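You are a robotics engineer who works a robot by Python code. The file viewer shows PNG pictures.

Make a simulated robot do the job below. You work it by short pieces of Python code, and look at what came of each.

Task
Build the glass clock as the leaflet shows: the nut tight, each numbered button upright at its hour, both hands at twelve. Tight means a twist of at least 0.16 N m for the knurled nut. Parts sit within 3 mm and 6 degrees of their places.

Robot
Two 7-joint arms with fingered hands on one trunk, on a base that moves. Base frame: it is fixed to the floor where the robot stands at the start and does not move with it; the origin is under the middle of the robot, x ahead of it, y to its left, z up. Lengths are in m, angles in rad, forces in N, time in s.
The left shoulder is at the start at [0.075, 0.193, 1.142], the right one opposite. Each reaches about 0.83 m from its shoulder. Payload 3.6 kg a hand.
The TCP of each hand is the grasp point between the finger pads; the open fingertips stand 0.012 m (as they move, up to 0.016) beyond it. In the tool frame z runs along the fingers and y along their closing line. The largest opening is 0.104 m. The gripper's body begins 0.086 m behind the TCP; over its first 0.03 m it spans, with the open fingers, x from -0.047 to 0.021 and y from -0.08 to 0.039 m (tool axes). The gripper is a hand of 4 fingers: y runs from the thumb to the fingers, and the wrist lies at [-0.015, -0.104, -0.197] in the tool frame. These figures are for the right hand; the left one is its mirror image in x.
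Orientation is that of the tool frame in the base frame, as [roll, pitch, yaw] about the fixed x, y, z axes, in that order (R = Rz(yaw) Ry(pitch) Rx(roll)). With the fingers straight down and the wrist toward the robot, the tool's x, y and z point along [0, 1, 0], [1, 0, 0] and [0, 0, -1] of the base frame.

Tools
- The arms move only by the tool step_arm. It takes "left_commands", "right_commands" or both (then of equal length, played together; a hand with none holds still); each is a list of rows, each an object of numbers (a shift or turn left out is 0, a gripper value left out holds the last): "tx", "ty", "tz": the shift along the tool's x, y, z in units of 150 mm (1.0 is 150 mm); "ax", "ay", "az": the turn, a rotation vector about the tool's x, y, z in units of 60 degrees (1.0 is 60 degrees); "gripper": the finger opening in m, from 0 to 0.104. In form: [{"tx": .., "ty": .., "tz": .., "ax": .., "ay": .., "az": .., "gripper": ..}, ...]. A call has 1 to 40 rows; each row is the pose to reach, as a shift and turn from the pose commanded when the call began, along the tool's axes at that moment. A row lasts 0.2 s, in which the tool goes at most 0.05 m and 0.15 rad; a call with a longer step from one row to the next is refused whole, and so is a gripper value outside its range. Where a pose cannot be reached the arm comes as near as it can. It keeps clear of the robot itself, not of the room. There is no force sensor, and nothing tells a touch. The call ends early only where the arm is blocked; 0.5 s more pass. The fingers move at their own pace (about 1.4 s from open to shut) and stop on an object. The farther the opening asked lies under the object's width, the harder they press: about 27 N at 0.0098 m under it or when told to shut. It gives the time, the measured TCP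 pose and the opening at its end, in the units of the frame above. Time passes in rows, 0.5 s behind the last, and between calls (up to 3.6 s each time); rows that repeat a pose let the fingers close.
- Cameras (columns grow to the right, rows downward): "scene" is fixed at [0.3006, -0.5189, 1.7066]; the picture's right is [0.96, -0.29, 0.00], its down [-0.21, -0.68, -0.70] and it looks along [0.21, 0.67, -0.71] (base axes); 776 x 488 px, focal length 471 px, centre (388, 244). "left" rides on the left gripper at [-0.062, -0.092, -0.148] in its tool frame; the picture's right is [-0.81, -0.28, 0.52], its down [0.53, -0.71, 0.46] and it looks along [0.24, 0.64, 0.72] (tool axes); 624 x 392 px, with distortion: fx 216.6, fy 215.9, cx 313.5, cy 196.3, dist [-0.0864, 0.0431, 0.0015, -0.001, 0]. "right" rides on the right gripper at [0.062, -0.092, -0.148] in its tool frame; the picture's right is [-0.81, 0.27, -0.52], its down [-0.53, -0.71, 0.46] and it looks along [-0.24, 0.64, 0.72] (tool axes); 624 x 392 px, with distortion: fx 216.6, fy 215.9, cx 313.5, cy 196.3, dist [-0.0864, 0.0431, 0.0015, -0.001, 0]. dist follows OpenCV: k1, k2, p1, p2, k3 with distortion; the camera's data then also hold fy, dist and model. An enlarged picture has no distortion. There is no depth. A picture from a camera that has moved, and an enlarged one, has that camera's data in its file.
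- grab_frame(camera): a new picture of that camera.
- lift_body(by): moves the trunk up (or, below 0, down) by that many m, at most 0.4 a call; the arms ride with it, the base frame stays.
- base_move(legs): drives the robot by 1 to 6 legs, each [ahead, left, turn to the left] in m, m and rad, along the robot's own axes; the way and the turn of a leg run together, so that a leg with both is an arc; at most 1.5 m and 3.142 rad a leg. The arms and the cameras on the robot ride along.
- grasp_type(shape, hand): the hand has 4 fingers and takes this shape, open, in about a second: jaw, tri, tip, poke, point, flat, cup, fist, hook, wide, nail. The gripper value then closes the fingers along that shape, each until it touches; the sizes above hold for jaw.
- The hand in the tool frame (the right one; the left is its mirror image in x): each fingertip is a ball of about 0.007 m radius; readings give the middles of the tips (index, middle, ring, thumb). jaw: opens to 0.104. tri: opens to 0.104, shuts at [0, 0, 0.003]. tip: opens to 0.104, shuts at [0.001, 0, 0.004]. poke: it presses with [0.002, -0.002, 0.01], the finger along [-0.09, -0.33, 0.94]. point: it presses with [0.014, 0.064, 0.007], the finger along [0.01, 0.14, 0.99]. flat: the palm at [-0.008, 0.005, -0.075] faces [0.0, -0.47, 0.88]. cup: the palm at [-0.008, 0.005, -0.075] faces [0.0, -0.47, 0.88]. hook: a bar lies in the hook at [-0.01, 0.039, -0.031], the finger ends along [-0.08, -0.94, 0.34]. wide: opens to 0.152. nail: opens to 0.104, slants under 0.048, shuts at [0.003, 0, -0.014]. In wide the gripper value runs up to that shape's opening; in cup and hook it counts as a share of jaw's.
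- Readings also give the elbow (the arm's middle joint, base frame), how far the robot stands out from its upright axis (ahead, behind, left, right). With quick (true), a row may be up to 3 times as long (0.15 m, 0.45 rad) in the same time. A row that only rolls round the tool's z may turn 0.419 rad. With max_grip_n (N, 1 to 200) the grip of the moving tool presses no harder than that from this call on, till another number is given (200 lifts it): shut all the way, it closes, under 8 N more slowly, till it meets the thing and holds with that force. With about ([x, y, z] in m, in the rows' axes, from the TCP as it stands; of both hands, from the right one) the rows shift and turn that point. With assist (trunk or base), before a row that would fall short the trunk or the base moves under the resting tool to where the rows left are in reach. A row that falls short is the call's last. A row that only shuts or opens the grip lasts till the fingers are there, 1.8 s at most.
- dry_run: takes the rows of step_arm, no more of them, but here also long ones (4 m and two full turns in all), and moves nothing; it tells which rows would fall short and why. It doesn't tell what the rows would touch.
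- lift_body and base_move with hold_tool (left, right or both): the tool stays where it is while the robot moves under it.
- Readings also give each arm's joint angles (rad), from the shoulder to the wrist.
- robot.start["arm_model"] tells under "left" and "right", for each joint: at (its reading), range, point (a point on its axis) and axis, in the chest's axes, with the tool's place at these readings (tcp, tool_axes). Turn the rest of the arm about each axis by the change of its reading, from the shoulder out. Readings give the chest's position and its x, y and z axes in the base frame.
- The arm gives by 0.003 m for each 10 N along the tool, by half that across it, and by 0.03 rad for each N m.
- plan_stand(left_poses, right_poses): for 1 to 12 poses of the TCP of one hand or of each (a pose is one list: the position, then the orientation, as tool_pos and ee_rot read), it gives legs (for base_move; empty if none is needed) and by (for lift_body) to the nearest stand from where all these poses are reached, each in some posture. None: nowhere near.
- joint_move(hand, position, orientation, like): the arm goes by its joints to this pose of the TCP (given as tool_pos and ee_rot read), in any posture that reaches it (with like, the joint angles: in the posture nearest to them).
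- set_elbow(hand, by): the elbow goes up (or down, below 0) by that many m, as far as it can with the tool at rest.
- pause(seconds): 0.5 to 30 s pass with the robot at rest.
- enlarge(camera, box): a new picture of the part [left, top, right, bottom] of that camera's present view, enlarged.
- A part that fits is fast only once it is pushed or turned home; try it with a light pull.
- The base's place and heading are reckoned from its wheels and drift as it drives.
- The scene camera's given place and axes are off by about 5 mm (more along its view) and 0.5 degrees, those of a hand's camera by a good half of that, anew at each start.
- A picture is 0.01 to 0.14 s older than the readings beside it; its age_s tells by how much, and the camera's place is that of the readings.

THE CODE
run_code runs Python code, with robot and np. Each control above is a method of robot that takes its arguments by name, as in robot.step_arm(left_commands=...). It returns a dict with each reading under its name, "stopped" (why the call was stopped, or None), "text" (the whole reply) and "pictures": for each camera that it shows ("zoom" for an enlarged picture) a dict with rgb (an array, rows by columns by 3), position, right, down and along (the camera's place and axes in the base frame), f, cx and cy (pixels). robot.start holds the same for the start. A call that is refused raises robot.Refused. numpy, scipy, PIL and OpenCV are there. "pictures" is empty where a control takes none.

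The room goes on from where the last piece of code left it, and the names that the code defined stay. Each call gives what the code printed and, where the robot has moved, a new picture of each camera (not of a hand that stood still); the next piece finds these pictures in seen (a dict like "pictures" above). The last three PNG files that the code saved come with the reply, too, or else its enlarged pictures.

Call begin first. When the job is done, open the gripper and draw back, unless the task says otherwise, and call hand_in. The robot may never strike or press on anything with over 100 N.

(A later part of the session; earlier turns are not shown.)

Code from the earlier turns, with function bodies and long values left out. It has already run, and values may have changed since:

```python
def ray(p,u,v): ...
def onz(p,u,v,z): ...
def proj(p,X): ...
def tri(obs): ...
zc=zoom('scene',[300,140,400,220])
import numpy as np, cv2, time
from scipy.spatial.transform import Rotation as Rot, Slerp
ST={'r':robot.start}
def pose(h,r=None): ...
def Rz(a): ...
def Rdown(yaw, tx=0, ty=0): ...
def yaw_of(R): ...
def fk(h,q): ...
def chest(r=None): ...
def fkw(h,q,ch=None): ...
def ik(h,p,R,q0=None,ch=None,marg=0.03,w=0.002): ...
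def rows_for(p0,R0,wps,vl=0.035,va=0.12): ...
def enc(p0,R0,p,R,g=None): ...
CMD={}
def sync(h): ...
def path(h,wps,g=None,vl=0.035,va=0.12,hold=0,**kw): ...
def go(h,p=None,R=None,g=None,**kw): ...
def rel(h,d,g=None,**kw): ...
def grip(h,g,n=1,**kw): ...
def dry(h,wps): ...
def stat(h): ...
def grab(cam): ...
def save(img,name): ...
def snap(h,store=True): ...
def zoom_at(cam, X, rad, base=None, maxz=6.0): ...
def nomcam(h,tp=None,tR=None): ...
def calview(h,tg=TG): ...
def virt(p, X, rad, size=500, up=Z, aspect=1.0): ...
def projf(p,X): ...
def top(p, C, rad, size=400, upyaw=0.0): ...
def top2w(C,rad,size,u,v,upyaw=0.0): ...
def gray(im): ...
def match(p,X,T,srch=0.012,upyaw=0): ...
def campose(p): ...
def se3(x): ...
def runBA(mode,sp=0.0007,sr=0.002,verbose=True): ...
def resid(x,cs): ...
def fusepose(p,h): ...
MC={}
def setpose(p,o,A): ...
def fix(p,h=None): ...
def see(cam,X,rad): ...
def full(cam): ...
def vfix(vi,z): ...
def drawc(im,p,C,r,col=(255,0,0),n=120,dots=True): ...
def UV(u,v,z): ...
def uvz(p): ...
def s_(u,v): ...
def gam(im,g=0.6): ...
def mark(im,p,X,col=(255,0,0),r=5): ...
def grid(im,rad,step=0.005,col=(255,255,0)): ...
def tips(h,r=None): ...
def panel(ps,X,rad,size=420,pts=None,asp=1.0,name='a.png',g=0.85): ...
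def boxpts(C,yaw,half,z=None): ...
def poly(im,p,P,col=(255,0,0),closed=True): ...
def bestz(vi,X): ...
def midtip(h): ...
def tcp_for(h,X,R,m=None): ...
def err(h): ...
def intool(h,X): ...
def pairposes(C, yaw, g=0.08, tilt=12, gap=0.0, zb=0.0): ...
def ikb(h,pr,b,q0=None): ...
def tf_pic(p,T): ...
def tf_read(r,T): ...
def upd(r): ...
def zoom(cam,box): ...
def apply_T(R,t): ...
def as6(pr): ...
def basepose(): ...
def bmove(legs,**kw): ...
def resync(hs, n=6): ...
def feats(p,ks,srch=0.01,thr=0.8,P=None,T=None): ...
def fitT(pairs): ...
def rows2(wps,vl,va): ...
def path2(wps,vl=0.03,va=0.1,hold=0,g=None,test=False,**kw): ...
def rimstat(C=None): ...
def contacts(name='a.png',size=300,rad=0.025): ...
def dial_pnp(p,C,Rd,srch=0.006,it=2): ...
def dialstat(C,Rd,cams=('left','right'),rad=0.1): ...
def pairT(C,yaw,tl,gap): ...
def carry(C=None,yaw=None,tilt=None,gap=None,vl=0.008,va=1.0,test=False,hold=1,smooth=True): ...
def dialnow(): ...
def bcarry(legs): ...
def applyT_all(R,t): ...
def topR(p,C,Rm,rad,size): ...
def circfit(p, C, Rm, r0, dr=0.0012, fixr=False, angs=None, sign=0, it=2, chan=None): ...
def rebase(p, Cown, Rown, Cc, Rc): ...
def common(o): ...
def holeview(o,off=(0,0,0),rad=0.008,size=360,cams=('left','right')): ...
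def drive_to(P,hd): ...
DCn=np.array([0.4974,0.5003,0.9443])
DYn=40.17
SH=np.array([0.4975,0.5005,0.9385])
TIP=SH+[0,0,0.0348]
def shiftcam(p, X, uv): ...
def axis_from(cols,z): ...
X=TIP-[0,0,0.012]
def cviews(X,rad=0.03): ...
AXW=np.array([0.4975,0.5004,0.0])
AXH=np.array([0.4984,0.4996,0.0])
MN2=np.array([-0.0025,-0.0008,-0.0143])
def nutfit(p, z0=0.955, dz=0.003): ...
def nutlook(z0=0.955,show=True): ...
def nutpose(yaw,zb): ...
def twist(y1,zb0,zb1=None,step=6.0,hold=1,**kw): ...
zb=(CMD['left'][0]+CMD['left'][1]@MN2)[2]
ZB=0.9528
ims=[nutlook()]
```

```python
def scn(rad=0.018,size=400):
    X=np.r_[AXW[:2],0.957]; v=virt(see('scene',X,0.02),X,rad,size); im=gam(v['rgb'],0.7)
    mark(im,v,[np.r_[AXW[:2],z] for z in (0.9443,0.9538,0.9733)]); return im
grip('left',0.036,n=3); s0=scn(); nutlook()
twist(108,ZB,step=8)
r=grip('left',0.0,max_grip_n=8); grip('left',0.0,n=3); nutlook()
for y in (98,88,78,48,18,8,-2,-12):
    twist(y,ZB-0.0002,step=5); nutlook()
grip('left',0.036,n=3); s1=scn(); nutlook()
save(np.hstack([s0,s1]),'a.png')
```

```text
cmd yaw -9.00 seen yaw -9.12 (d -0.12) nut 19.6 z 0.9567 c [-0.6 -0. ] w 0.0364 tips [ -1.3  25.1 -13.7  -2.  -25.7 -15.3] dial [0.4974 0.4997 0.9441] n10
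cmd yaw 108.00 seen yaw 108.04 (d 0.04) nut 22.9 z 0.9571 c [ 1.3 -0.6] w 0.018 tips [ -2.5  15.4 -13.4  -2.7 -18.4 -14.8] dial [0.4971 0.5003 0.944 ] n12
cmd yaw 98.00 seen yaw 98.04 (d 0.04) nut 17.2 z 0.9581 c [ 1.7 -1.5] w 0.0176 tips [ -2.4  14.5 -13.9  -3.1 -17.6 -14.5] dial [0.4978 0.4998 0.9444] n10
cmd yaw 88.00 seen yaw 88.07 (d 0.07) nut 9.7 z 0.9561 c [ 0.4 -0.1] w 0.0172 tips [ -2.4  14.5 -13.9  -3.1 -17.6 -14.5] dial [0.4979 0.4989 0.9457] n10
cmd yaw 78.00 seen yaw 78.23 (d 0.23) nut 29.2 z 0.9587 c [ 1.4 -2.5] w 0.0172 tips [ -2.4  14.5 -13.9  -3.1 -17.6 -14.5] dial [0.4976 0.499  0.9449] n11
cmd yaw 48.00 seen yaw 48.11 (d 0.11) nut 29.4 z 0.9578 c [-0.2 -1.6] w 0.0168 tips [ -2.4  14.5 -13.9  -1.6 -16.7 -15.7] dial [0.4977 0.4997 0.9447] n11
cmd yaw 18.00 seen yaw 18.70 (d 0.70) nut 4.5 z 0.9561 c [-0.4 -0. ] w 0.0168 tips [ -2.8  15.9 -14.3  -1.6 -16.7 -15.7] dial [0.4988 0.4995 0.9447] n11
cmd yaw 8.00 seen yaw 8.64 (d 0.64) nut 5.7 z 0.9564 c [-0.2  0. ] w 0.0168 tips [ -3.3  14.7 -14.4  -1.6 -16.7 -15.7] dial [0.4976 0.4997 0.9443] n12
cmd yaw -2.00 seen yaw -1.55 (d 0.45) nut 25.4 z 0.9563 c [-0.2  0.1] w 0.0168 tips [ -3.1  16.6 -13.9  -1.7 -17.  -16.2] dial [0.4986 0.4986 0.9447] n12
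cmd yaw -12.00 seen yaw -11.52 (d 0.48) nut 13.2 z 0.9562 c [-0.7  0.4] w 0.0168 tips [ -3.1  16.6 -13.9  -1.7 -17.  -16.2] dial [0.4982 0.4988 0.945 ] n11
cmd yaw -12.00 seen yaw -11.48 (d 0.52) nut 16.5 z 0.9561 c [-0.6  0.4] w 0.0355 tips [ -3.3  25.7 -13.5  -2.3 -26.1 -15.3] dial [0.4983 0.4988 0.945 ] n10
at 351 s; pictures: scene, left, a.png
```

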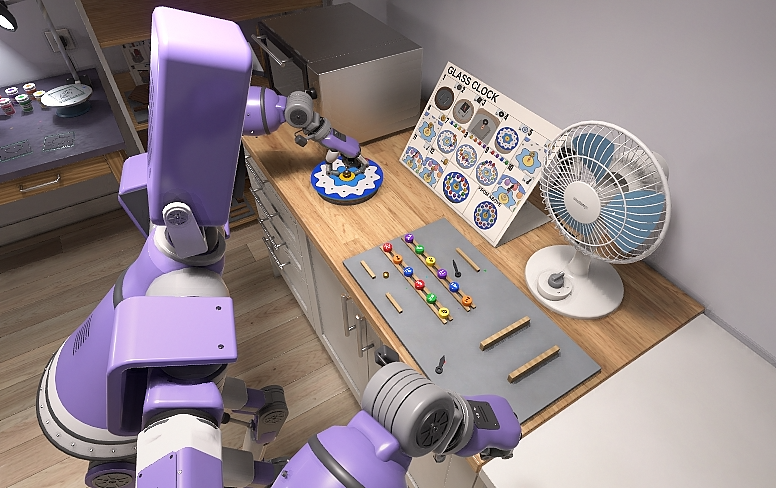

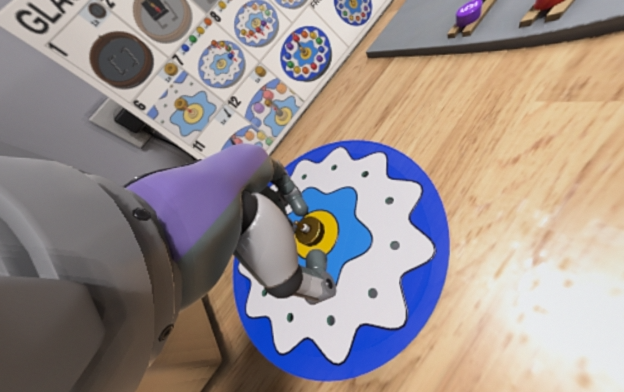

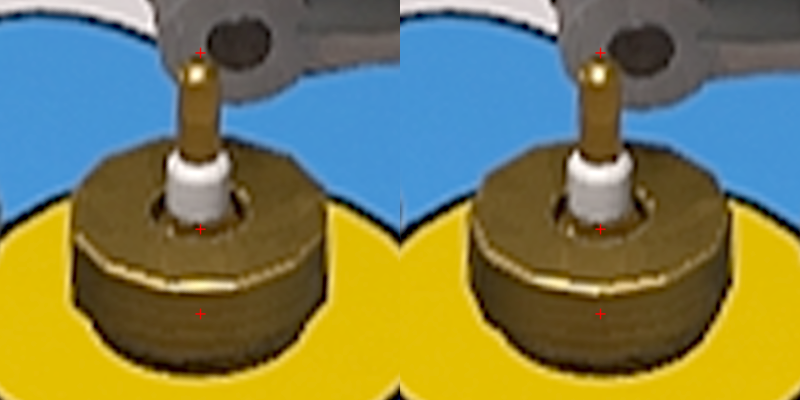

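```python
def scene_dial():
    r=dial_pnp(see('scene',DCn,0.075),DCn,Rz(DYn)); e=Rot.from_matrix(r[1]).as_euler('xyz',degrees=True)
    print('scene dial',r[0].round(4),e.round(2),r[2]); return r[0],e[2]
c_,DYn=scene_dial()
ims=[s1]
for k in range(3):
    ZB=max(ZB-0.0004,0.9517)
    twist(106,ZB,step=8)
    r=grip('left',0.0,max_grip_n=8); grip('left',0.0,n=3)
    twist(6,ZB-0.0003,step=5); nutlook(); twist(-4,ZB-0.0003,step=5); nutlook(); twist(-14,ZB-0.0003,step=5); nutlook()
    grip('left',0.036,n=3); ims.append(scn()); nutlook(); scene_dial()
save(np.hstack([cv2.resize(i,(300,300)) for i in ims]),'a.png')
```

```text
scene dial [0.4976 0.5011 0.9435] [-0.01 -0.1  39.71] 13
cmd yaw 6.00 seen yaw 5.52 (d -0.48) nut 21.8 z 0.9562 c [-0.8 -0.3] w 0.0161 tips [ -3.4  15.8 -13.3  -2.9 -17.6 -15.2] dial [0.4981 0.5003 0.9445] n11
cmd yaw -4.00 seen yaw -4.39 (d -0.39) nut 25.2 z 0.9556 c [-0.   0.1] w 0.0161 tips [ -3.4  15.8 -13.3  -1.7 -16.2 -15. ] dial [0.4983 0.4996 0.9444] n12
cmd yaw -14.00 seen yaw -14.51 (d -0.51) nut 12.3 z 0.9559 c [-0.3  0.5] w 0.0161 tips [ -3.4  15.8 -13.3  -1.7 -16.2 -15. ] dial [0.498  0.4991 0.9445] n11
cmd yaw -14.00 seen yaw -14.53 (d -0.53) nut 17.3 z 0.9562 c [-0.8  0.4] w 0.0363 tips [ -1.4  25.  -13.3  -0.9 -26.2 -14.5] dial [0.4981 0.4991 0.9445] n10
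scene dial [0.4975 0.5013 0.9435] [-0.01 -0.12 39.97] 13
cmd yaw 6.00 seen yaw 5.53 (d -0.47) nut 5.2 z 0.9556 c [-0.6 -0.2] w 0.0176 tips [ -2.5  15.5 -14.1  -1.7 -18.  -14.4] dial [0.498  0.4996 0.9449] n11
cmd yaw -4.00 seen yaw -4.48 (d -0.48) nut 25.9 z 0.9558 c [-0.3  0.2] w 0.0174 tips [ -3.1  14.9 -13.3  -1.7 -18.  -14.4] dial [0.4974 0.4992 0.944 ] n12
cmd yaw -14.00 seen yaw -14.50 (d -0.50) nut 12.8 z 0.9560 c [-0.3  0.3] w 0.0177 tips [ -3.1  14.9 -13.3  -1.7 -18.  -14.4] dial [0.498  0.4999 0.9449] n11
cmd yaw -14.00 seen yaw -14.57 (d -0.57) nut 14.9 z 0.9557 c [-0.1  0.2] w 0.0362 tips [ -1.8  25.3 -14.5  -2.4 -26.1 -15.1] dial [0.498  0.4999 0.9448] n11
scene dial [0.4973 0.5012 0.9434] [-0.02 -0.11 39.96] 13
cmd yaw 6.00 seen yaw 6.26 (d 0.26) nut 6.0 z 0.9551 c [-0.  -0.2] w 0.0167 tips [ -2.5  14.8 -14.1  -2.7 -16.5 -15.1] dial [0.4976 0.4996 0.9448] n11
cmd yaw -4.00 seen yaw -3.69 (d 0.31) nut 26.5 z 0.9551 c [-0.1 -0. ] w 0.0167 tips [ -2.5  14.8 -14.1  -2.7 -16.5 -15.1] dial [0.4979 0.5    0.9443] n12
cmd yaw -14.00 seen yaw -13.73 (d 0.27) nut 15.7 z 0.9553 c [-0.3 -0.1] w 0.0167 tips [ -2.5  14.8 -14.1  -2.3 -16.7 -15.2] dial [0.4974 0.4994 0.945 ] n11
cmd yaw -14.00 seen yaw -13.77 (d 0.23) nut 14.4 z 0.9551 c [-0.1  0. ] w 0.0361 tips [ -2.2  24.9 -13.9  -2.1 -26.3 -15.2] dial [0.4972 0.4994 0.9451] n11
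scene dial [0.497  0.5013 0.9437] [ 0.06 -0.05 39.33] 13
at 392 s; pictures: scene, a.png
```

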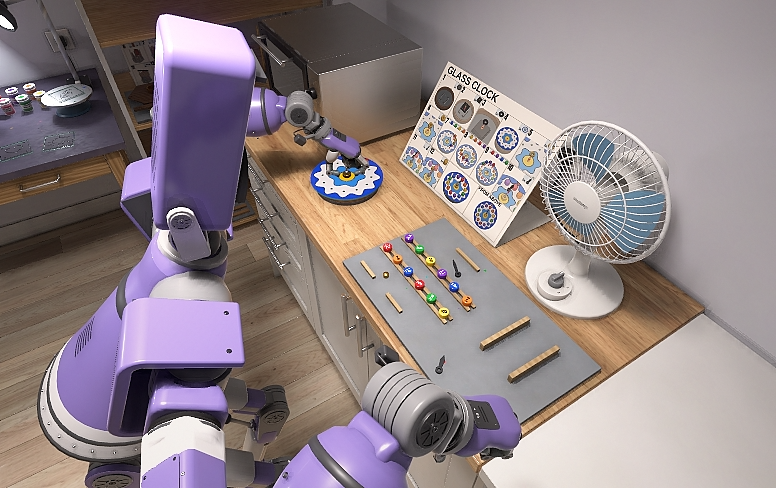

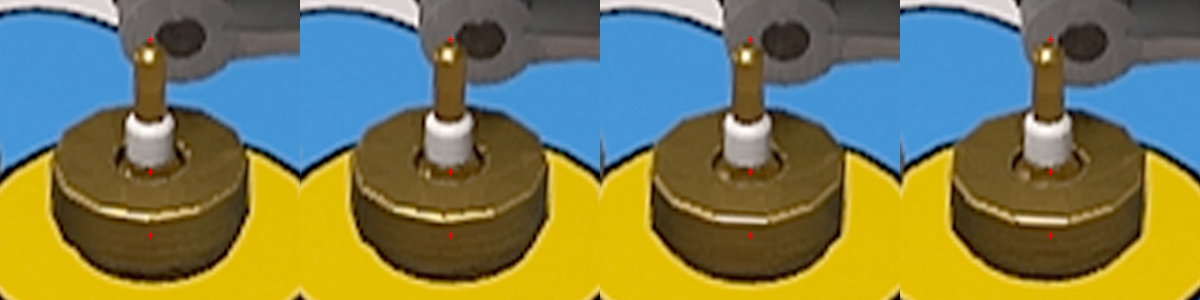

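```python
def nutlook(z0=0.955,quiet=False):
    p=see('left',DCn,0.1); r=dial_pnp(p,DCn,Rz(DYn)); q0=see('left',np.r_[AXW[:2],z0],0.02)
    q=rebase(q0,r[0],r[1],DCn,Rz(DYn)); o_,A=campose(q); Rt=A@MC['left'][1].T
    phi,z,c=nutfit(q,z0,0.0015); t=np.array(ST['r']['left_fingertips'])[[0,3]]*1000
    if not quiet: print(f"cmd {yaw_of(CMD['left'][1]):.2f} d {yaw_of(Rt)-yaw_of(CMD['left'][1]):.2f} nut {phi:.1f} z {z:.4f} c {c.round(1)} w {ST['r']['left_grip_width']} tips {t.ravel().round(1)}")
    return dict(phi=phi,z=z,q=q,yaw=yaw_of(Rt),im=gam(top(q,np.r_[AXW[:2],z],0.02,300,0),0.7))
DCn=np.array([0.4972,0.5006,0.9443]); DYn=39.4; AXW=np.array([0.4972,0.5006,0])
ims=[]
for k in range(4):
    twist(105,ZB,step=8)
    r=grip('left',0.0,max_grip_n=8); grip('left',0.0,n=3)
    twist(5,ZB-0.0002,step=5); a=nutlook(); twist(-5,ZB-0.0002,step=5); b=nutlook(); twist(-15,ZB-0.0002,step=5); c=nutlook()
    d1=(b['phi']-a['phi']+15)%30-15; d2=(c['phi']-b['phi']+15)%30-15; print(' steps',round(d1,1),round(d2,1))
    grip('left',0.036,n=3); ims.append(scn()); nutlook(); c_,DYn=scene_dial()
    if d1+d2>-12: break
save(np.hstack([cv2.resize(i,(300,300)) for i in ims]),'a.png')
```

```text
cmd 5.00 d -0.20 nut 23.5 z 0.9550 c [-0.2 -0.2] w 0.0176 tips [ -3.2  14.8 -14.1  -2.1 -18.1 -14.9]
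cmd -5.00 d 0.24 nut 13.7 z 0.9553 c [-0.5 -0.2] w 0.0176 tips [ -3.2  14.8 -14.1  -2.1 -18.1 -14.9]
cmd -15.00 d 0.09 nut 4.4 z 0.9549 c [-0.3  0.1] w 0.0175 tips [ -3.2  14.8 -14.1  -1.7 -18.  -15.5]
 steps -9.8 -9.3
cmd -15.00 d -0.01 nut 3.2 z 0.9550 c [-0.4  0. ] w 0.0362 tips [ -2.4  24.8 -14.   -1.4 -27.7 -14.9]
scene dial [0.4971 0.5015 0.9436] [ 0.05 -0.06 39.34] 13
cmd 5.00 d 0.03 nut 19.3 z 0.9549 c [-0.1 -0.3] w 0.0165 tips [ -2.9  15.  -12.1  -0.9 -16.7 -14.6]
cmd -5.00 d 0.11 nut 9.8 z 0.9548 c [-0.  -0.1] w 0.0163 tips [ -2.9  15.  -12.1  -0.9 -16.7 -14.6]
cmd -15.00 d 0.17 nut 0.7 z 0.9547 c [ 0.1 -0. ] w 0.0163 tips [ -2.9  15.  -12.1  -2.2 -16.6 -15.3]
 steps -9.5 -9.1
cmd -15.00 d 0.18 nut 1.2 z 0.9550 c [ 0.  -0.1] w 0.0338 tips [ -2.4  23.6 -15.3  -2.4 -20.6 -16.2]
scene dial [0.4968 0.5013 0.9436] [-0.02 -0.09 39.17] 14
cmd 5.00 d 0.06 nut 11.4 z 0.9549 c [-0.3 -0.7] w 0.0187 tips [ -3.4  14.6 -14.2  -2.1 -17.8 -14.8]
cmd -5.00 d -0.25 nut 29.1 z 0.9549 c [-0.4 -0.6] w 0.0187 tips [ -3.4  14.6 -14.2  -2.1 -17.8 -14.8]
cmd -15.00 d -0.03 nut 21.3 z 0.9543 c [ 0.1 -0.3] w 0.0187 tips [ -3.4  14.6 -14.2  -2.1 -17.8 -14.8]
 steps -12.3 -7.8
cmd -15.00 d -0.17 nut 20.4 z 0.9547 c [-0.2 -0.4] w 0.0369 tips [ -0.7  26.5 -14.   -1.9 -25.7 -15.5]
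scene dial [0.4967 0.5017 0.9437] [ 0.03 -0.07 39.31] 13
cmd 5.00 d 0.36 nut 7.4 z 0.9548 c [-0.4 -0.7] w 0.0158 tips [ -2.7  15.6 -12.9  -2.4 -18.3 -15.2]
cmd -5.00 d 0.13 nut 26.5 z 0.9545 c [-0.3 -0.5] w 0.0158 tips [ -2.7  15.6 -12.9  -1.6 -16.6 -15.1]
cmd -15.00 d 0.21 nut 16.6 z 0.9545 c [-0.3 -0.4] w 0.0158 tips [ -2.7  15.6 -12.9  -1.6 -16.6 -15.1]
 steps -10.9 -9.9
cmd -15.00 d 0.13 nut 15.3 z 0.9542 c [ 0.  -0.4] w 0.037 tips [ -1.7  24.2 -14.2  -1.  -26.1 -14.5]
scene dial [0.4966 0.5015 0.9439] [-0.02 -0.08 38.9 ] 13
at 448 s; pictures: scene, a.png
```

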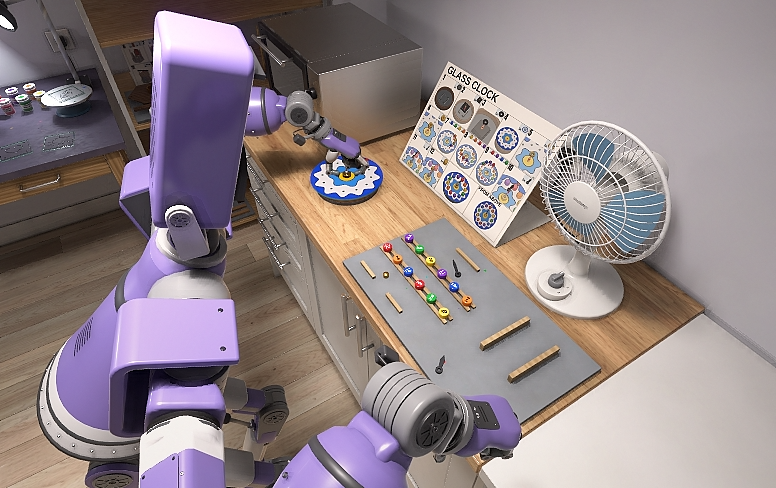

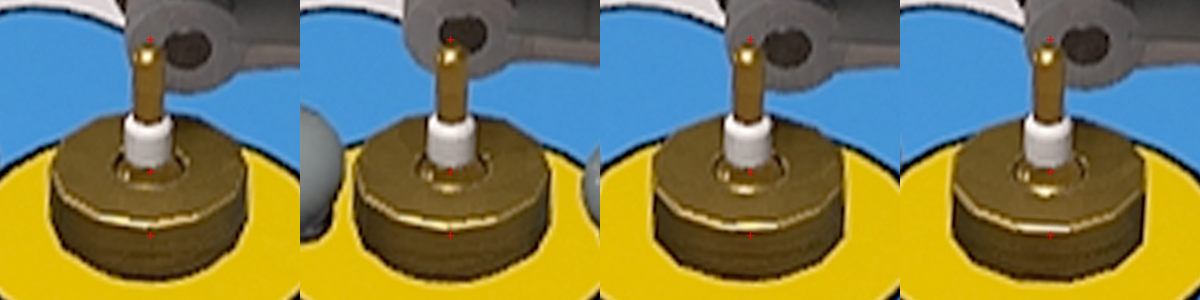

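```python
def stroke(force=8,y0=105,checks=(75,65,35,25,-5,-15)):
    global DYn
    twist(y0,ZB,step=8)
    grip('left',0.0,max_grip_n=force); grip('left',0.0,n=3); prev=None; stuck=False
    for y in checks:
        twist(y,ZB-0.0002,step=5); a=nutlook()
        if prev and abs(prev[0]-y)==10:
            d=(a['phi']-prev[1]+15)%30-15; print('   step',round(d,1))
            if d>-4.5: stuck=True; break
        prev=(y,a['phi'])
    return stuck
DCn=np.array([0.4967,0.5007,0.9443]); AXW=np.array([0.4966,0.5004,0]); AXH=np.array([0.4975,0.4995,0]); ims=[]
for k in range(3):
    st=stroke()
    if st: break
    grip('left',0.036,n=3); ims.append(scn()); c_,DYn=scene_dial()
print(st)
if ims: save(np.hstack([cv2.resize(i,(300,300)) for i in ims]),'a.png')
else: save(scn(),'a.png')
```

```text
cmd 75.00 d -0.63 nut 29.0 z 0.9565 c [0.1 0.2] w 0.0175 tips [ -2.6  15.8 -13.2  -3.3 -18.  -14.9]
cmd 65.00 d -0.55 nut 18.5 z 0.9564 c [0.2 0. ] w 0.0167 tips [ -3.6  15.3 -13.4  -1.7 -16.1 -14.6]
   step -10.4
cmd 35.00 d -0.73 nut 8.4 z 0.9546 c [0.4 0.5] w 0.0135 tips [ -2.2  13.6 -12.9  -2.3 -14.8 -15.8]
cmd 25.00 d -0.53 nut 0.1 z 0.9543 c [ 0.3 -0.5] w 0.0124 tips [ -2.2  13.6 -12.9  -1.8 -15.1 -14.8]
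   step -8.2
cmd -5.00 d -1.25 nut 23.4 z 0.9526 c [-0.4  0.6] w 0.0108 tips [ -2.7  12.1 -12.8  -1.8 -15.1 -14.8]
cmd -15.00 d -1.55 nut 11.6 z 0.9550 c [-1.8  0.1] w 0.0111 tips [ -3.1  12.2 -13.9  -1.3 -13.8 -14.5]
   step -11.8
scene dial [0.4975 0.5011 0.9435] [-0.03 -0.1  40.5 ] 13
cmd 75.00 d 1.64 nut 28.2 z 0.9568 c [ 1.1 -3.6] w 0.0098 tips [ -3.6  11.1 -14.2  -2.  -13.7 -16.2]
cmd 65.00 d 1.79 nut 26.9 z 0.9572 c [ 0.7 -4.1] w 0.0093 tips [ -4.   11.4 -13.9  -1.4 -13.7 -14.9]
   step -1.2
True
at 475 s; pictures: scene, left, a.png
```

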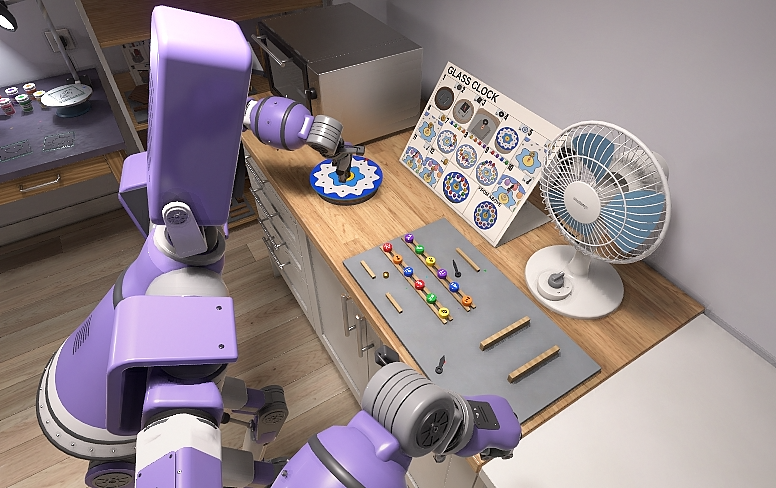

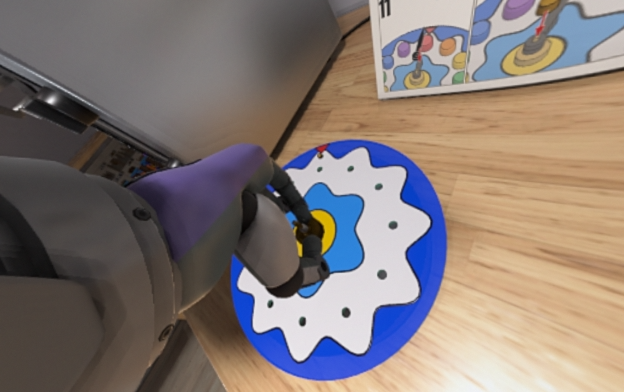

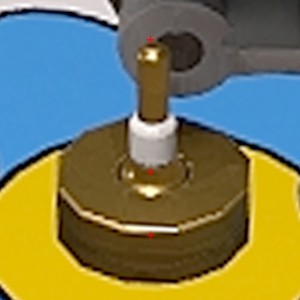

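```python
stat('left'); print(ZB,tips('left')[[0,3]])
X=np.r_[AXW[:2],0.953]
ps=cviews(X); vs=panel(ps,X,0.026,500,np.vstack([tips('left')[[0,3]],X]),g=0.6); c_,y_=scene_dial()
```

```text
left p=[0.4952 0.5014 0.9365] yaw=65.0 z=[-0.     0.004 -1.   ] w=0.0093 q=[ 2.18  1.5  -1.71  2.17  0.92 -1.68  1.78] elb=[0.2  0.57 1.15] e=[-0.4  0.1 -0.7] ea=[ 0.23  0.02 -0.01]
0.9517 [[0.5036 0.5099 0.9504]
 [0.4907 0.4883 0.9513]]
left dial [0.4964 0.5008 0.9444] tilt/yaw [ 0.03 -0.23 38.63] n 10 0.046
scene dial [0.4961 0.5023 0.9436] [-0.04 -0.13 38.5 ] 14
at 475 s; pictures: a.png
```

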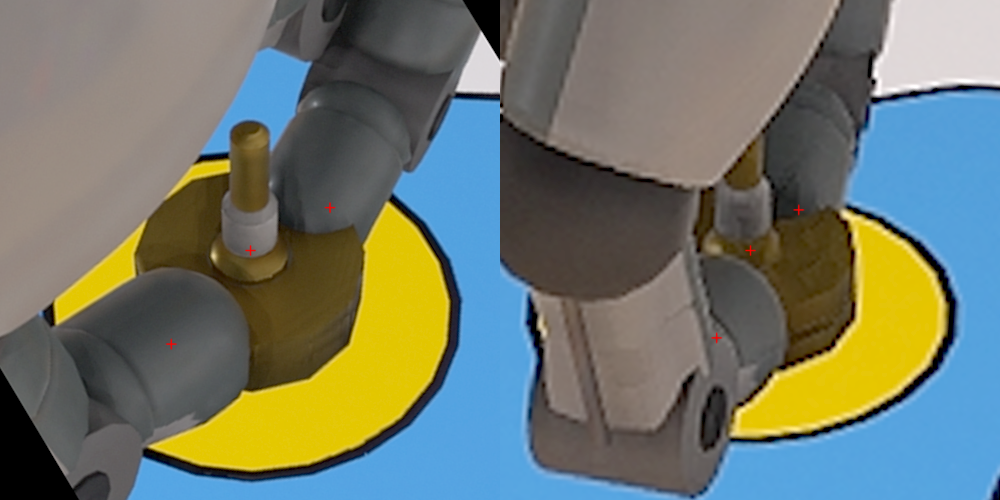

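```python
a0=nutlook(0.9535)
grip('left',0.038,n=4); a1=nutlook(0.9535); ZB=0.953
twist(20,0.956,step=8); a2=nutlook(0.9535); c_,DYn=scene_dial()
ps=cviews(X); vs=panel(ps,X,0.02,500,[np.r_[AXW[:2],z] for z in (0.9443,0.9538,0.9733)],g=0.6)
```

```text
cmd 65.00 d 1.80 nut 25.9 z 0.9558 c [ 0.4 -3. ] w 0.0093 tips [ -4.   11.4 -13.9  -1.4 -13.7 -14.9]
cmd 65.00 d 1.68 nut 25.1 z 0.9549 c [ 0.3 -2. ] w 0.0395 tips [ -1.7  26.1 -14.3  -1.4 -27.1 -15.1]
cmd 20.00 d 1.65 nut 25.5 z 0.9542 c [-0.3 -0.9] w 0.0395 tips [ -1.7  26.1 -14.3  -1.4 -27.1 -15.1]
scene dial [0.4962 0.5024 0.9435] [-0.03 -0.1  38.69] 12
left dial [0.4953 0.4999 0.9447] tilt/yaw [ 0.08 -0.32 38.88] n 11 0.051
at 478 s; pictures: scene, left, a.png
```

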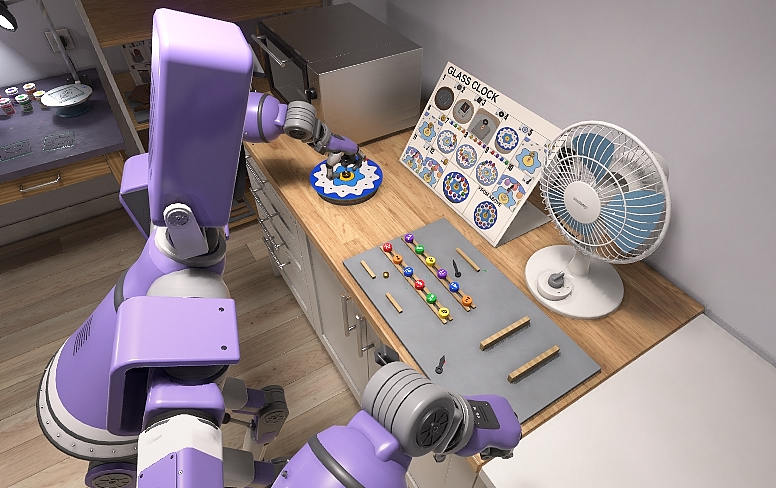

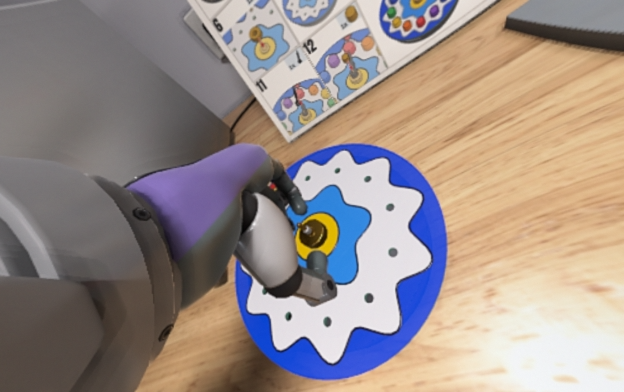

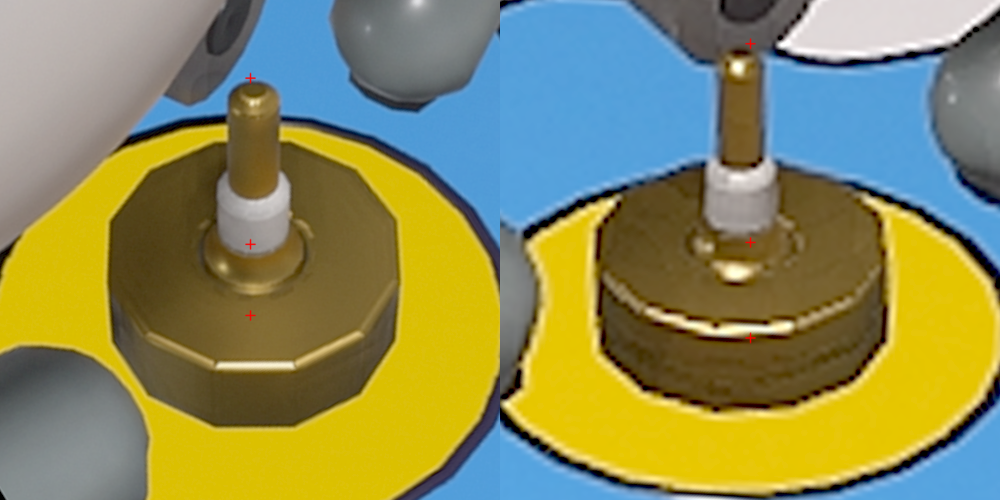

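```python
DCn=np.array([0.4963,0.5014,0.9443]); AXW=np.array([0.4960,0.5010,0]); AXH=np.array([0.4962,0.5000,0])
ZB=0.9524
twist(55,0.954,step=7); twist(55,ZB,hold=2); a=nutlook(0.9535); print(*err('left'))
grip('left',0.0,max_grip_n=16); grip('left',0.0,n=3); a=nutlook(0.9535); print(*err('left'))
ims=[a['im']]
for y in (50,45,40,35,30,25):
    twist(y,ZB,step=2.5,hold=0); e=err('left'); a=nutlook(0.9535); print('    ',*e); ims.append(a['im'])
scene_dial()
save(np.hstack([cv2.resize(i,(200,200)) for i in ims]),'a.png')
```

```text
cmd 55.00 d -0.10 nut 23.0 z 0.9544 c [ 0.1 -1.2] w 0.0395 tips [ -1.7  26.1 -14.3  -1.4 -27.1 -15.1]
[-0.7297 -1.2215 -0.7   ] [ 0.1826 -0.1979 -0.034 ]
cmd 55.00 d -0.09 nut 23.4 z 0.9544 c [ 0.2 -1.3] w 0.0177 tips [ -3.   16.5 -14.2  -1.8 -15.7 -15.3]
[-0.6297 -1.3216 -0.2   ] [ 0.1169 -0.2918 -0.0337]
cmd 50.00 d 0.37 nut 22.8 z 0.9542 c [ 0.1 -1.1] w 0.0174 tips [ -3.   17.2 -13.1  -2.7 -15.7 -14.6]
     [-1.5181 -1.6515  0.3   ] [-0.0701  0.0585  0.3249]
cmd 45.00 d 0.22 nut 17.5 z 0.9543 c [ 0.1 -1.2] w 0.0174 tips [ -3.   17.2 -13.1  -2.7 -15.7 -14.6]
     [-1.715   0.3348 -0.2   ] [-0.1049 -0.0573  0.3402]
cmd 40.00 d 0.01 nut 12.6 z 0.9542 c [ 0.  -1.1] w 0.0174 tips [ -3.   17.2 -13.1  -2.7 -15.7 -14.6]
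     [-1.6228  0.4387 -0.2   ] [-0.1094 -0.1369  0.4128]
cmd 35.00 d 0.14 nut 8.7 z 0.9542 c [-0.1 -1.1] w 0.0174 tips [ -3.   17.2 -13.1  -4.1 -16.1 -14.4]
     [-1.6381  0.5611 -0.1   ] [ 0.1517 -0.215   0.428 ]
cmd 30.00 d -0.14 nut 3.9 z 0.9532 c [ 0.3 -0.3] w 0.0174 tips [ -3.   17.2 -13.1  -4.1 -16.1 -14.4]
     [-1.0593  0.8021  0.    ] [ 0.0616 -0.3347  0.2144]
cmd 25.00 d 0.02 nut 28.9 z 0.9543 c [-0.3 -1.1] w 0.0176 tips [ -3.   17.2 -13.1  -4.1 -16.1 -14.4]
     [-0.8847  1.0629  0.    ] [ 0.1944 -0.0092  0.5157]
scene dial [0.4965 0.5015 0.9437] [-0.03 -0.09 39.01] 13
at 488 s; pictures: scene, left, a.png
```

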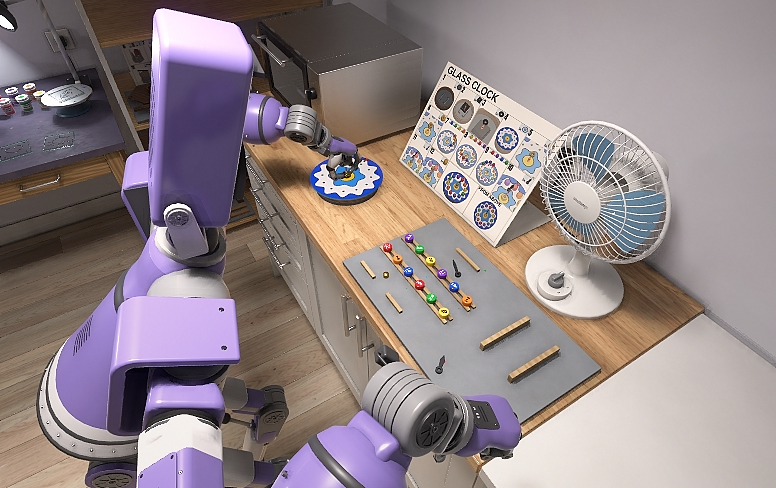

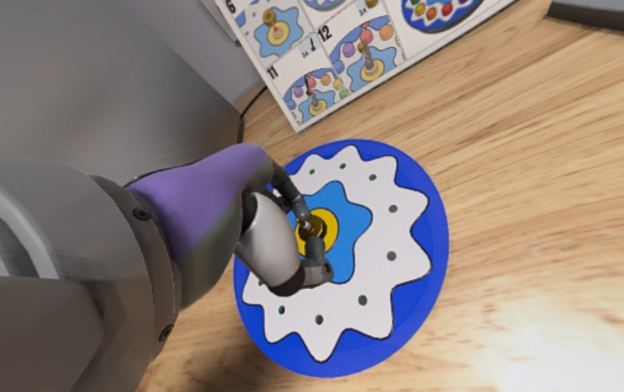

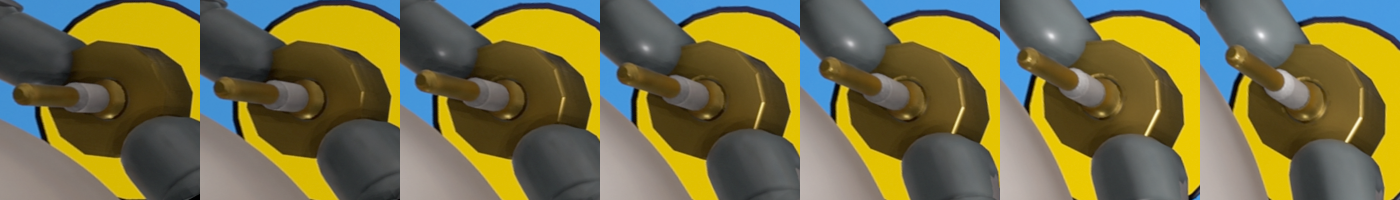

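```python
def handyaw(n=2):
    ys=[];ds=[]
    for i in range(n):
        p=see('left',DCn,0.1-0.01*i); r=dial_pnp(p,DCn,Rz(DYn)); q=rebase(p,r[0],r[1],DCn,Rz(0)); ys.append(yaw_of(campose(q)[1]@MC['left'][1].T))
        r=dial_pnp(see('scene',DCn,0.075+0.01*i),DCn,Rz(DYn)); ds.append(Rot.from_matrix(r[1]).as_euler('xyz',degrees=True)[2])
    y=np.mean(ys)+np.mean(ds)-yaw_of(CMD['left'][1]); print('  hand-cmd',round(y,3),'rel',np.round(ys,2),'dial',np.round(ds,2),'read',err('left')[1].round(2),np.array(ST['r']['left_fingertips'])[[0,3],0]*1000); return y
y0=handyaw(); grip('left',0.038,n=4); y1=handyaw(); print('twist',np.radians(y0-y1)/0.03); a=nutlook(0.9535); save(a['im'],'a.png')
```

```text
hand-cmd 0.346 rel [-13.68 -13.66] dial [39.01 39.01] read [ 0.19 -0.01  0.52] [-3.  -4.1]
  hand-cmd -0.01 rel [-14.04 -14.02] dial [39.02 39.02] read [ 0.14 -0.16  0.11] [-1.3 -2.4]
twist 0.20687461097604612
cmd 25.00 d -0.35 nut 29.8 z 0.9543 c [-0.2 -0.9] w 0.0375 tips [ -1.3  25.5 -13.7  -2.4 -27.5 -14.5]
at 489 s; pictures: scene, left, a.png
```

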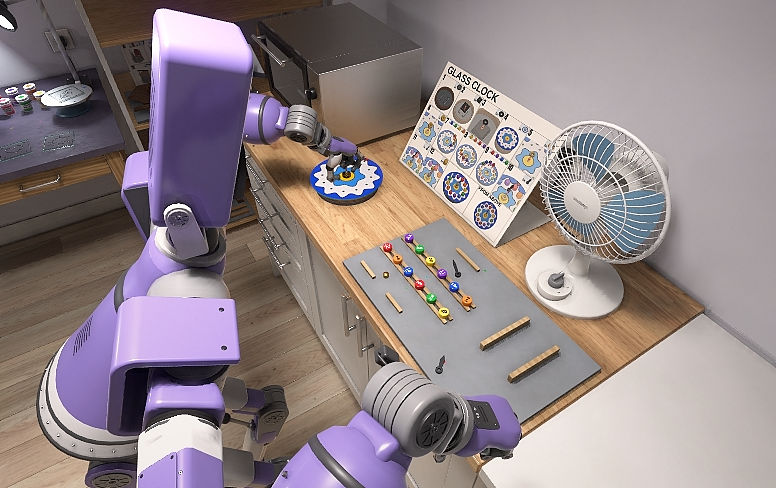

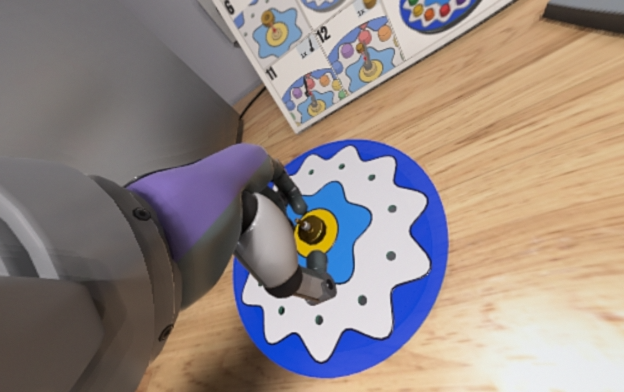

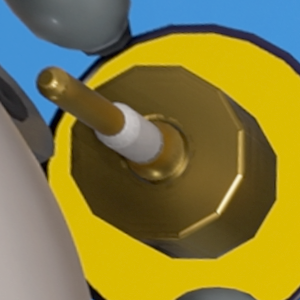

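```python
twist(60,ZB,step=7,hold=2); yb=handyaw(1)
grip('left',0.0,max_grip_n=18); grip('left',0.0,n=3); handyaw(1); a=nutlook(0.9535)
for y in (50,40,30,20,10):
    twist(y,ZB,step=2.5,hold=0); lag=handyaw(1); a=nutlook(0.9535)
    if lag>0.55: break
grip('left',0.038,n=4); y1=handyaw(1); print('twist',np.radians(lag-y1)/0.03); a=nutlook(0.9535); save(a['im'],'a.png')
```

```text
hand-cmd -0.044 rel [20.96] dial [39.] read [-0.04  0.22  0.12] [-1.3 -2.4]
  hand-cmd -0.136 rel [20.8] dial [39.07] read [-0.04  0.22  0.07] [-1.8 -2.2]
cmd 60.00 d -0.51 nut 29.8 z 0.9544 c [ 0.3 -1.4] w 0.0168 tips [ -1.8  15.8 -12.6  -2.2 -16.8 -15.1]
  hand-cmd 0.347 rel [11.28] dial [39.06] read [-0.05 -0.11  0.44] [-1.8 -3.4]
cmd 50.00 d -0.03 nut 27.9 z 0.9541 c [ 0.1 -1.1] w 0.0169 tips [ -1.8  15.8 -12.6  -3.4 -17.  -15.8]
  hand-cmd 0.467 rel [1.44] dial [39.02] read [ 0.18 -0.12  0.58] [-1.8 -5.5]
cmd 40.00 d 0.14 nut 22.1 z 0.9545 c [-0.1 -1.4] w 0.0163 tips [ -1.8  15.8 -12.6  -5.5 -17.4 -15.5]
  hand-cmd 0.072 rel [-8.64] dial [38.72] read [-0.13 -0.12  0.21] [-1.8 -3.1]
cmd 30.00 d 0.05 nut 18.2 z 0.9542 c [-0.2 -1.1] w 0.016 tips [ -1.8  15.8 -12.6  -3.1 -16.5 -15.9]
  hand-cmd 0.434 rel [-18.27] dial [38.71] read [-0.02 -0.11  0.47] [-1.8 -3.1]
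cmd 20.00 d 0.42 nut 10.1 z 0.9545 c [-0.4 -1.1] w 0.0159 tips [ -1.8  15.8 -12.6  -3.1 -16.5 -15.9]
  hand-cmd 0.351 rel [-28.35] dial [38.7] read [ 0.01 -0.03  0.56] [-1.8 -3.1]
cmd 10.00 d 0.34 nut 0.3 z 0.9545 c [-0.5 -1. ] w 0.0157 tips [ -1.8  15.8 -12.6  -3.1 -16.5 -15.9]
  hand-cmd 0.04 rel [-28.64] dial [38.68] read [-0.01  0.03  0.33] [-2.2 -1.6]
twist 0.18082055893805735
cmd 10.00 d 0.05 nut 0.6 z 0.9545 c [-0.6 -1. ] w 0.0397 tips [ -2.2  26.9 -14.2  -1.6 -26.8 -15. ]
at 501 s; pictures: scene, left, a.png
```

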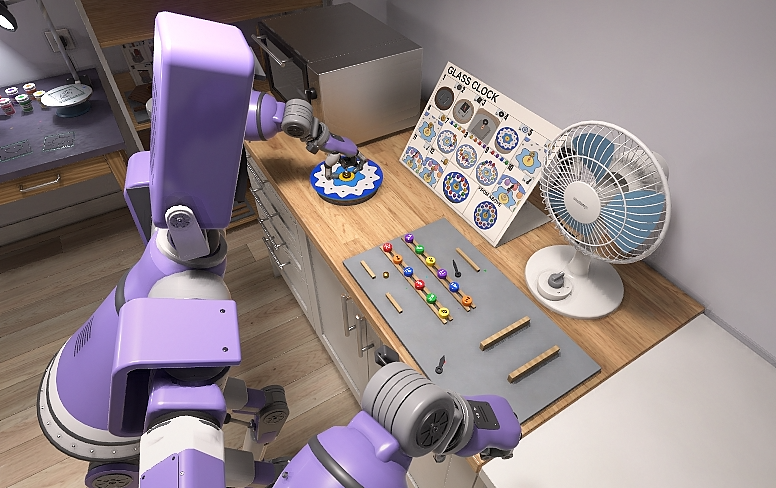

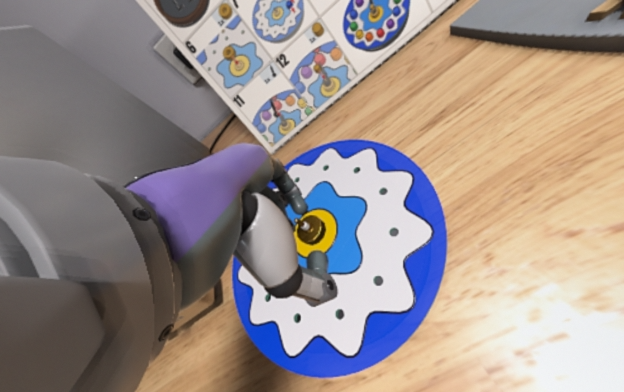

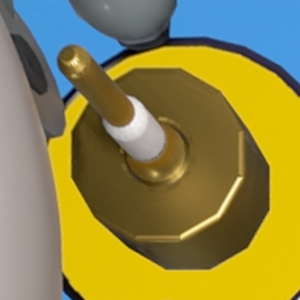

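```python
DYn=38.7; AXH=np.array([0.4957,0.4998,0])
def tighten(y0,dy=35,force=20):
    twist(y0,ZB,step=7,hold=2); a0=nutlook(0.9535,True); yb=handyaw(1)
    grip('left',0.0,max_grip_n=force); grip('left',0.0,n=3); ph=[a0['phi']]; lags=[]
    for y in np.linspace(y0,y0-dy,4)[1:]:
        twist(y,ZB,step=2.5,hold=0); lags.append(handyaw(1)); ph.append(nutlook(0.9535,True)['phi'])
    w=ST['r']['left_grip_width']; grip('left',0.038,n=4); y1=handyaw(1); a=nutlook(0.9535,True); ph.append(a['phi'])
    d=(np.diff(ph)+20)%30-20
    print('nut steps',d.round(1),'total',d.sum().round(1),'w',w,'twist',round(np.radians(lags[-1]-y1)/0.03,3),'end',round(a['phi'],1)); return a,np.radians(lags[-1]-y1)/0.03,d.sum()
for k in range(3):
    a,tq,adv=tighten(a['phi']+(30 if a['phi']>10 else 60))
    if tq>0.27 or adv>-10: break
save(scn(),'a.png')
```

```text
hand-cmd 0.128 rel [22.05] dial [38.68] read [-0.08  0.04  0.27] [-2.2 -1.6]
  hand-cmd 0.015 rel [10.24] dial [38.71] read [0.22 0.03 0.07] [-3.2 -5. ]
  hand-cmd 0.358 rel [-0.96] dial [38.59] read [ 0.01 -0.11  0.62] [-3.2 -5. ]
  hand-cmd -0.269 rel [-12.49] dial [37.82] read [-0.24  0.11 -0.03] [-8.6  0.2]
  hand-cmd -0.12 rel [-11.99] dial [37.47] read [-0.14 -0.11  0.09] [-0.8 -1.3]
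nut steps [ 0.7 -9.4  4.1  1.7] total -2.9 w 0.011 twist -0.087 end 26.7
at 512 s; pictures: scene, left, a.png
```

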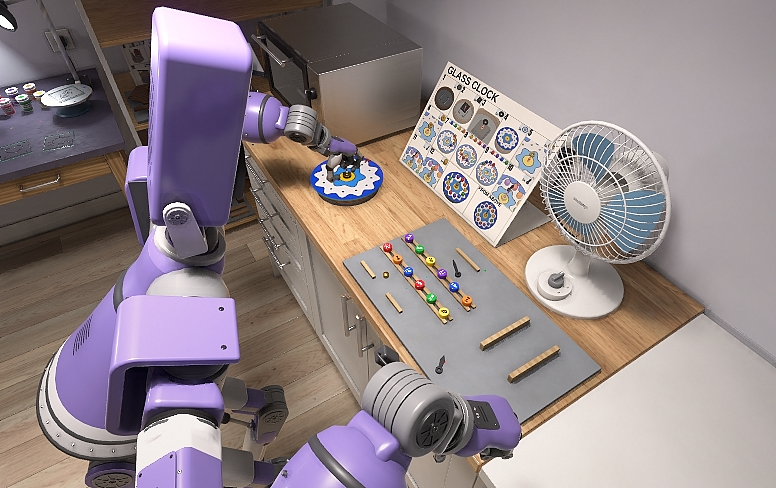

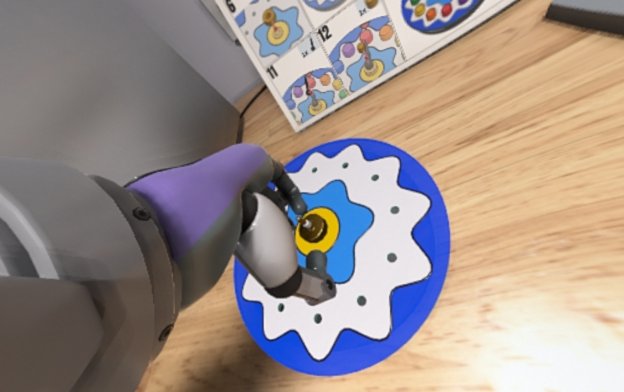

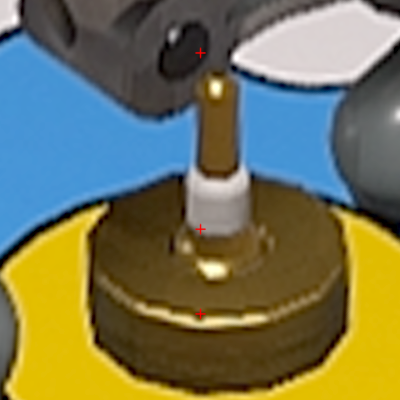

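```python
c_,DYn=scene_dial(); DCn=np.r_[c_[:2]+[0,-0.0006],0.9443]
o=dialstat(DCn,Rz(DYn),cams=('left',)); print(Rot.from_matrix(o['left'][1]).as_euler('xyz',degrees=True))
z2=fix(zoom('scene',[300,140,400,220]),'scene')
im=cv2.addWeighted(z2['rgb'],0.5,zc['rgb'],0.5,0)
save(np.hstack([gam(z2['rgb'][200:440,140:620],0.7),gam(im[200:440,140:620],0.7)]),'a.png')
hv=holeview(o,(0,0,0.01),0.02,400,cams=('left',))+holeview(o,(0.082,0,0),0.012,400,cams=('left',))
save(np.hstack([v['rgb'] for v in hv]),'b.png')
```

```text
scene dial [0.497  0.4994 0.9437] [-0.03 -0.11 37.47] 12
left dial [0.4975 0.4983 0.9446] tilt/yaw [ 0.18 -0.35 37.63] n 11 0.045
[ 0.1751 -0.3465 37.6344]
at 512 s; pictures: a.png, b.png
```

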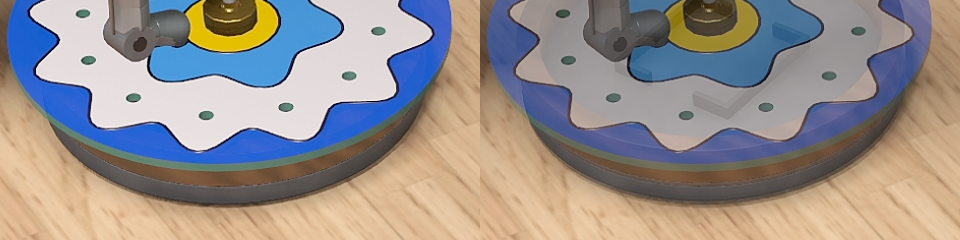

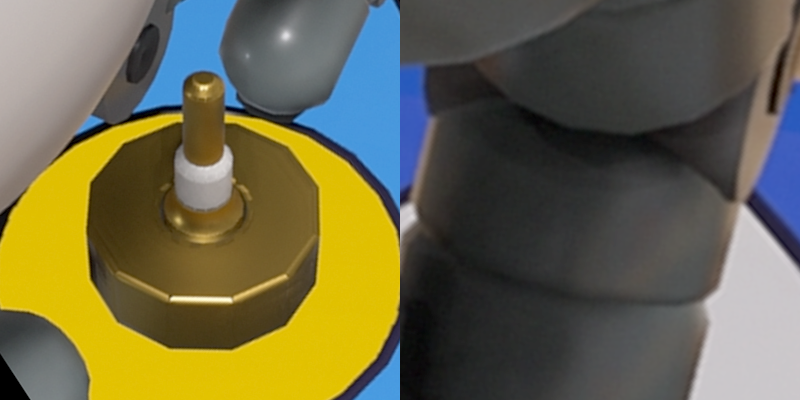

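```python
def hand_true():
    p=see('left',DCn,0.1); r=dial_pnp(p,DCn,Rz(DYn)); q=rebase(p,r[0],r[1],DCn,Rz(DYn)); o_,A=campose(q)
    Rt=A@MC['left'][1].T; return o_-Rt@MC['left'][0],Rt
AXW=np.r_[DCn[:2],0]; a=nutlook(0.9535); print(nutfit(a['q'],0.9535,0.0001))
AXH=np.r_[DCn[:2]+[0.0005,-0.0005],0]
ph=a['phi']+30 if a['phi']>10 else a['phi']+60
twist(ph+3,0.954,step=7,hold=2)
pt,Rt=hand_true(); d=(pt+Rt@MN2)-np.r_[DCn[:2]+[0.0002,-0.0002],0.954]; print(d*1000)
AXH[:2]-=d[:2]; twist(ph+3,ZB-d[2]*0.5,hold=2); ZBc=ZB-d[2]*0.5; yb=handyaw(1)
grip('left',0.0,max_grip_n=20); grip('left',0.0,n=3); handyaw(1); a=nutlook(0.9535); w0=ST['r']['left_grip_width']; print(*err('left'))
for k in range(1,7):
    twist(ph+3-4*k,ZBc,step=2,hold=0); lag=handyaw(1); a=nutlook(0.9535); t=np.array(ST['r']['left_fingertips'])
    if ST['r']['left_grip_width']<w0-0.002 or abs(t[0,0]+0.0025)>0.003 or abs(t[3,0]+0.0025)>0.0035 or lag-yb>0.55: break
grip('left',0.038,n=4); y1=handyaw(1); print('twist',np.radians(lag-y1)/0.03); a=nutlook(0.9535); save(a['im'],'a.png')
```

```text
cmd 25.60 d -0.10 nut 25.7 z 0.9544 c [-0.3 -1.1] w 0.0376 tips [ -0.8  25.8 -13.7  -1.3 -27.6 -15.4]
(np.float64(2.9151299957166943), np.float64(0.9535314755982213), array([ 0.1871, -0.3481]))
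[-1.5914  0.8214  0.24  ]
  hand-cmd -0.227 rel [21.06] dial [37.46] read [ 0.22  0.07 -0.11] [-0.8 -1.3]
  hand-cmd -0.198 rel [21.11] dial [37.44] read [ 0.22  0.07 -0.11] [-3.  -2.5]
cmd 58.75 d -0.16 nut 25.6 z 0.9552 c [ 0.2 -2.3] w 0.0159 tips [ -3.   14.6 -12.7  -2.5 -17.3 -14.9]
[-1.3173 -1.8981  0.92  ] [ 0.2162  0.0697 -0.1136]
  hand-cmd 0.074 rel [17.39] dial [37.43] read [0.18 0.22 0.22] [-3.  -3.5]
cmd 54.75 d 0.11 nut 23.8 z 0.9549 c [ 0. -2.] w 0.0158 tips [ -3.   14.6 -12.7  -3.5 -18.8 -15.6]
  hand-cmd 0.14 rel [13.45] dial [37.44] read [0.07 0.32 0.32] [-3.  -5.3]
cmd 50.75 d 0.18 nut 24.9 z 0.9544 c [ 0.1 -1.5] w 0.0158 tips [ -3.   14.6 -12.7  -5.3 -17.7 -14.1]
  hand-cmd 0.411 rel [9.73] dial [37.42] read [ 0.03 -0.19  0.66] [-3.  -3.9]
cmd 46.75 d 0.46 nut 19.1 z 0.9543 c [-0.  -1.3] w 0.0151 tips [ -3.   14.6 -12.7  -3.9 -17.  -15.5]
  hand-cmd -0.051 rel [9.22] dial [37.47] read [-0.05 -0.27  0.26] [-1.2 -2.2]
twist 0.26872117828803926
cmd 46.75 d -0.05 nut 19.5 z 0.9548 c [-0.1 -1.6] w 0.038 tips [ -1.2  26.  -13.8  -2.2 -27.3 -14.7]
at 521 s; pictures: scene, left, a.png
```

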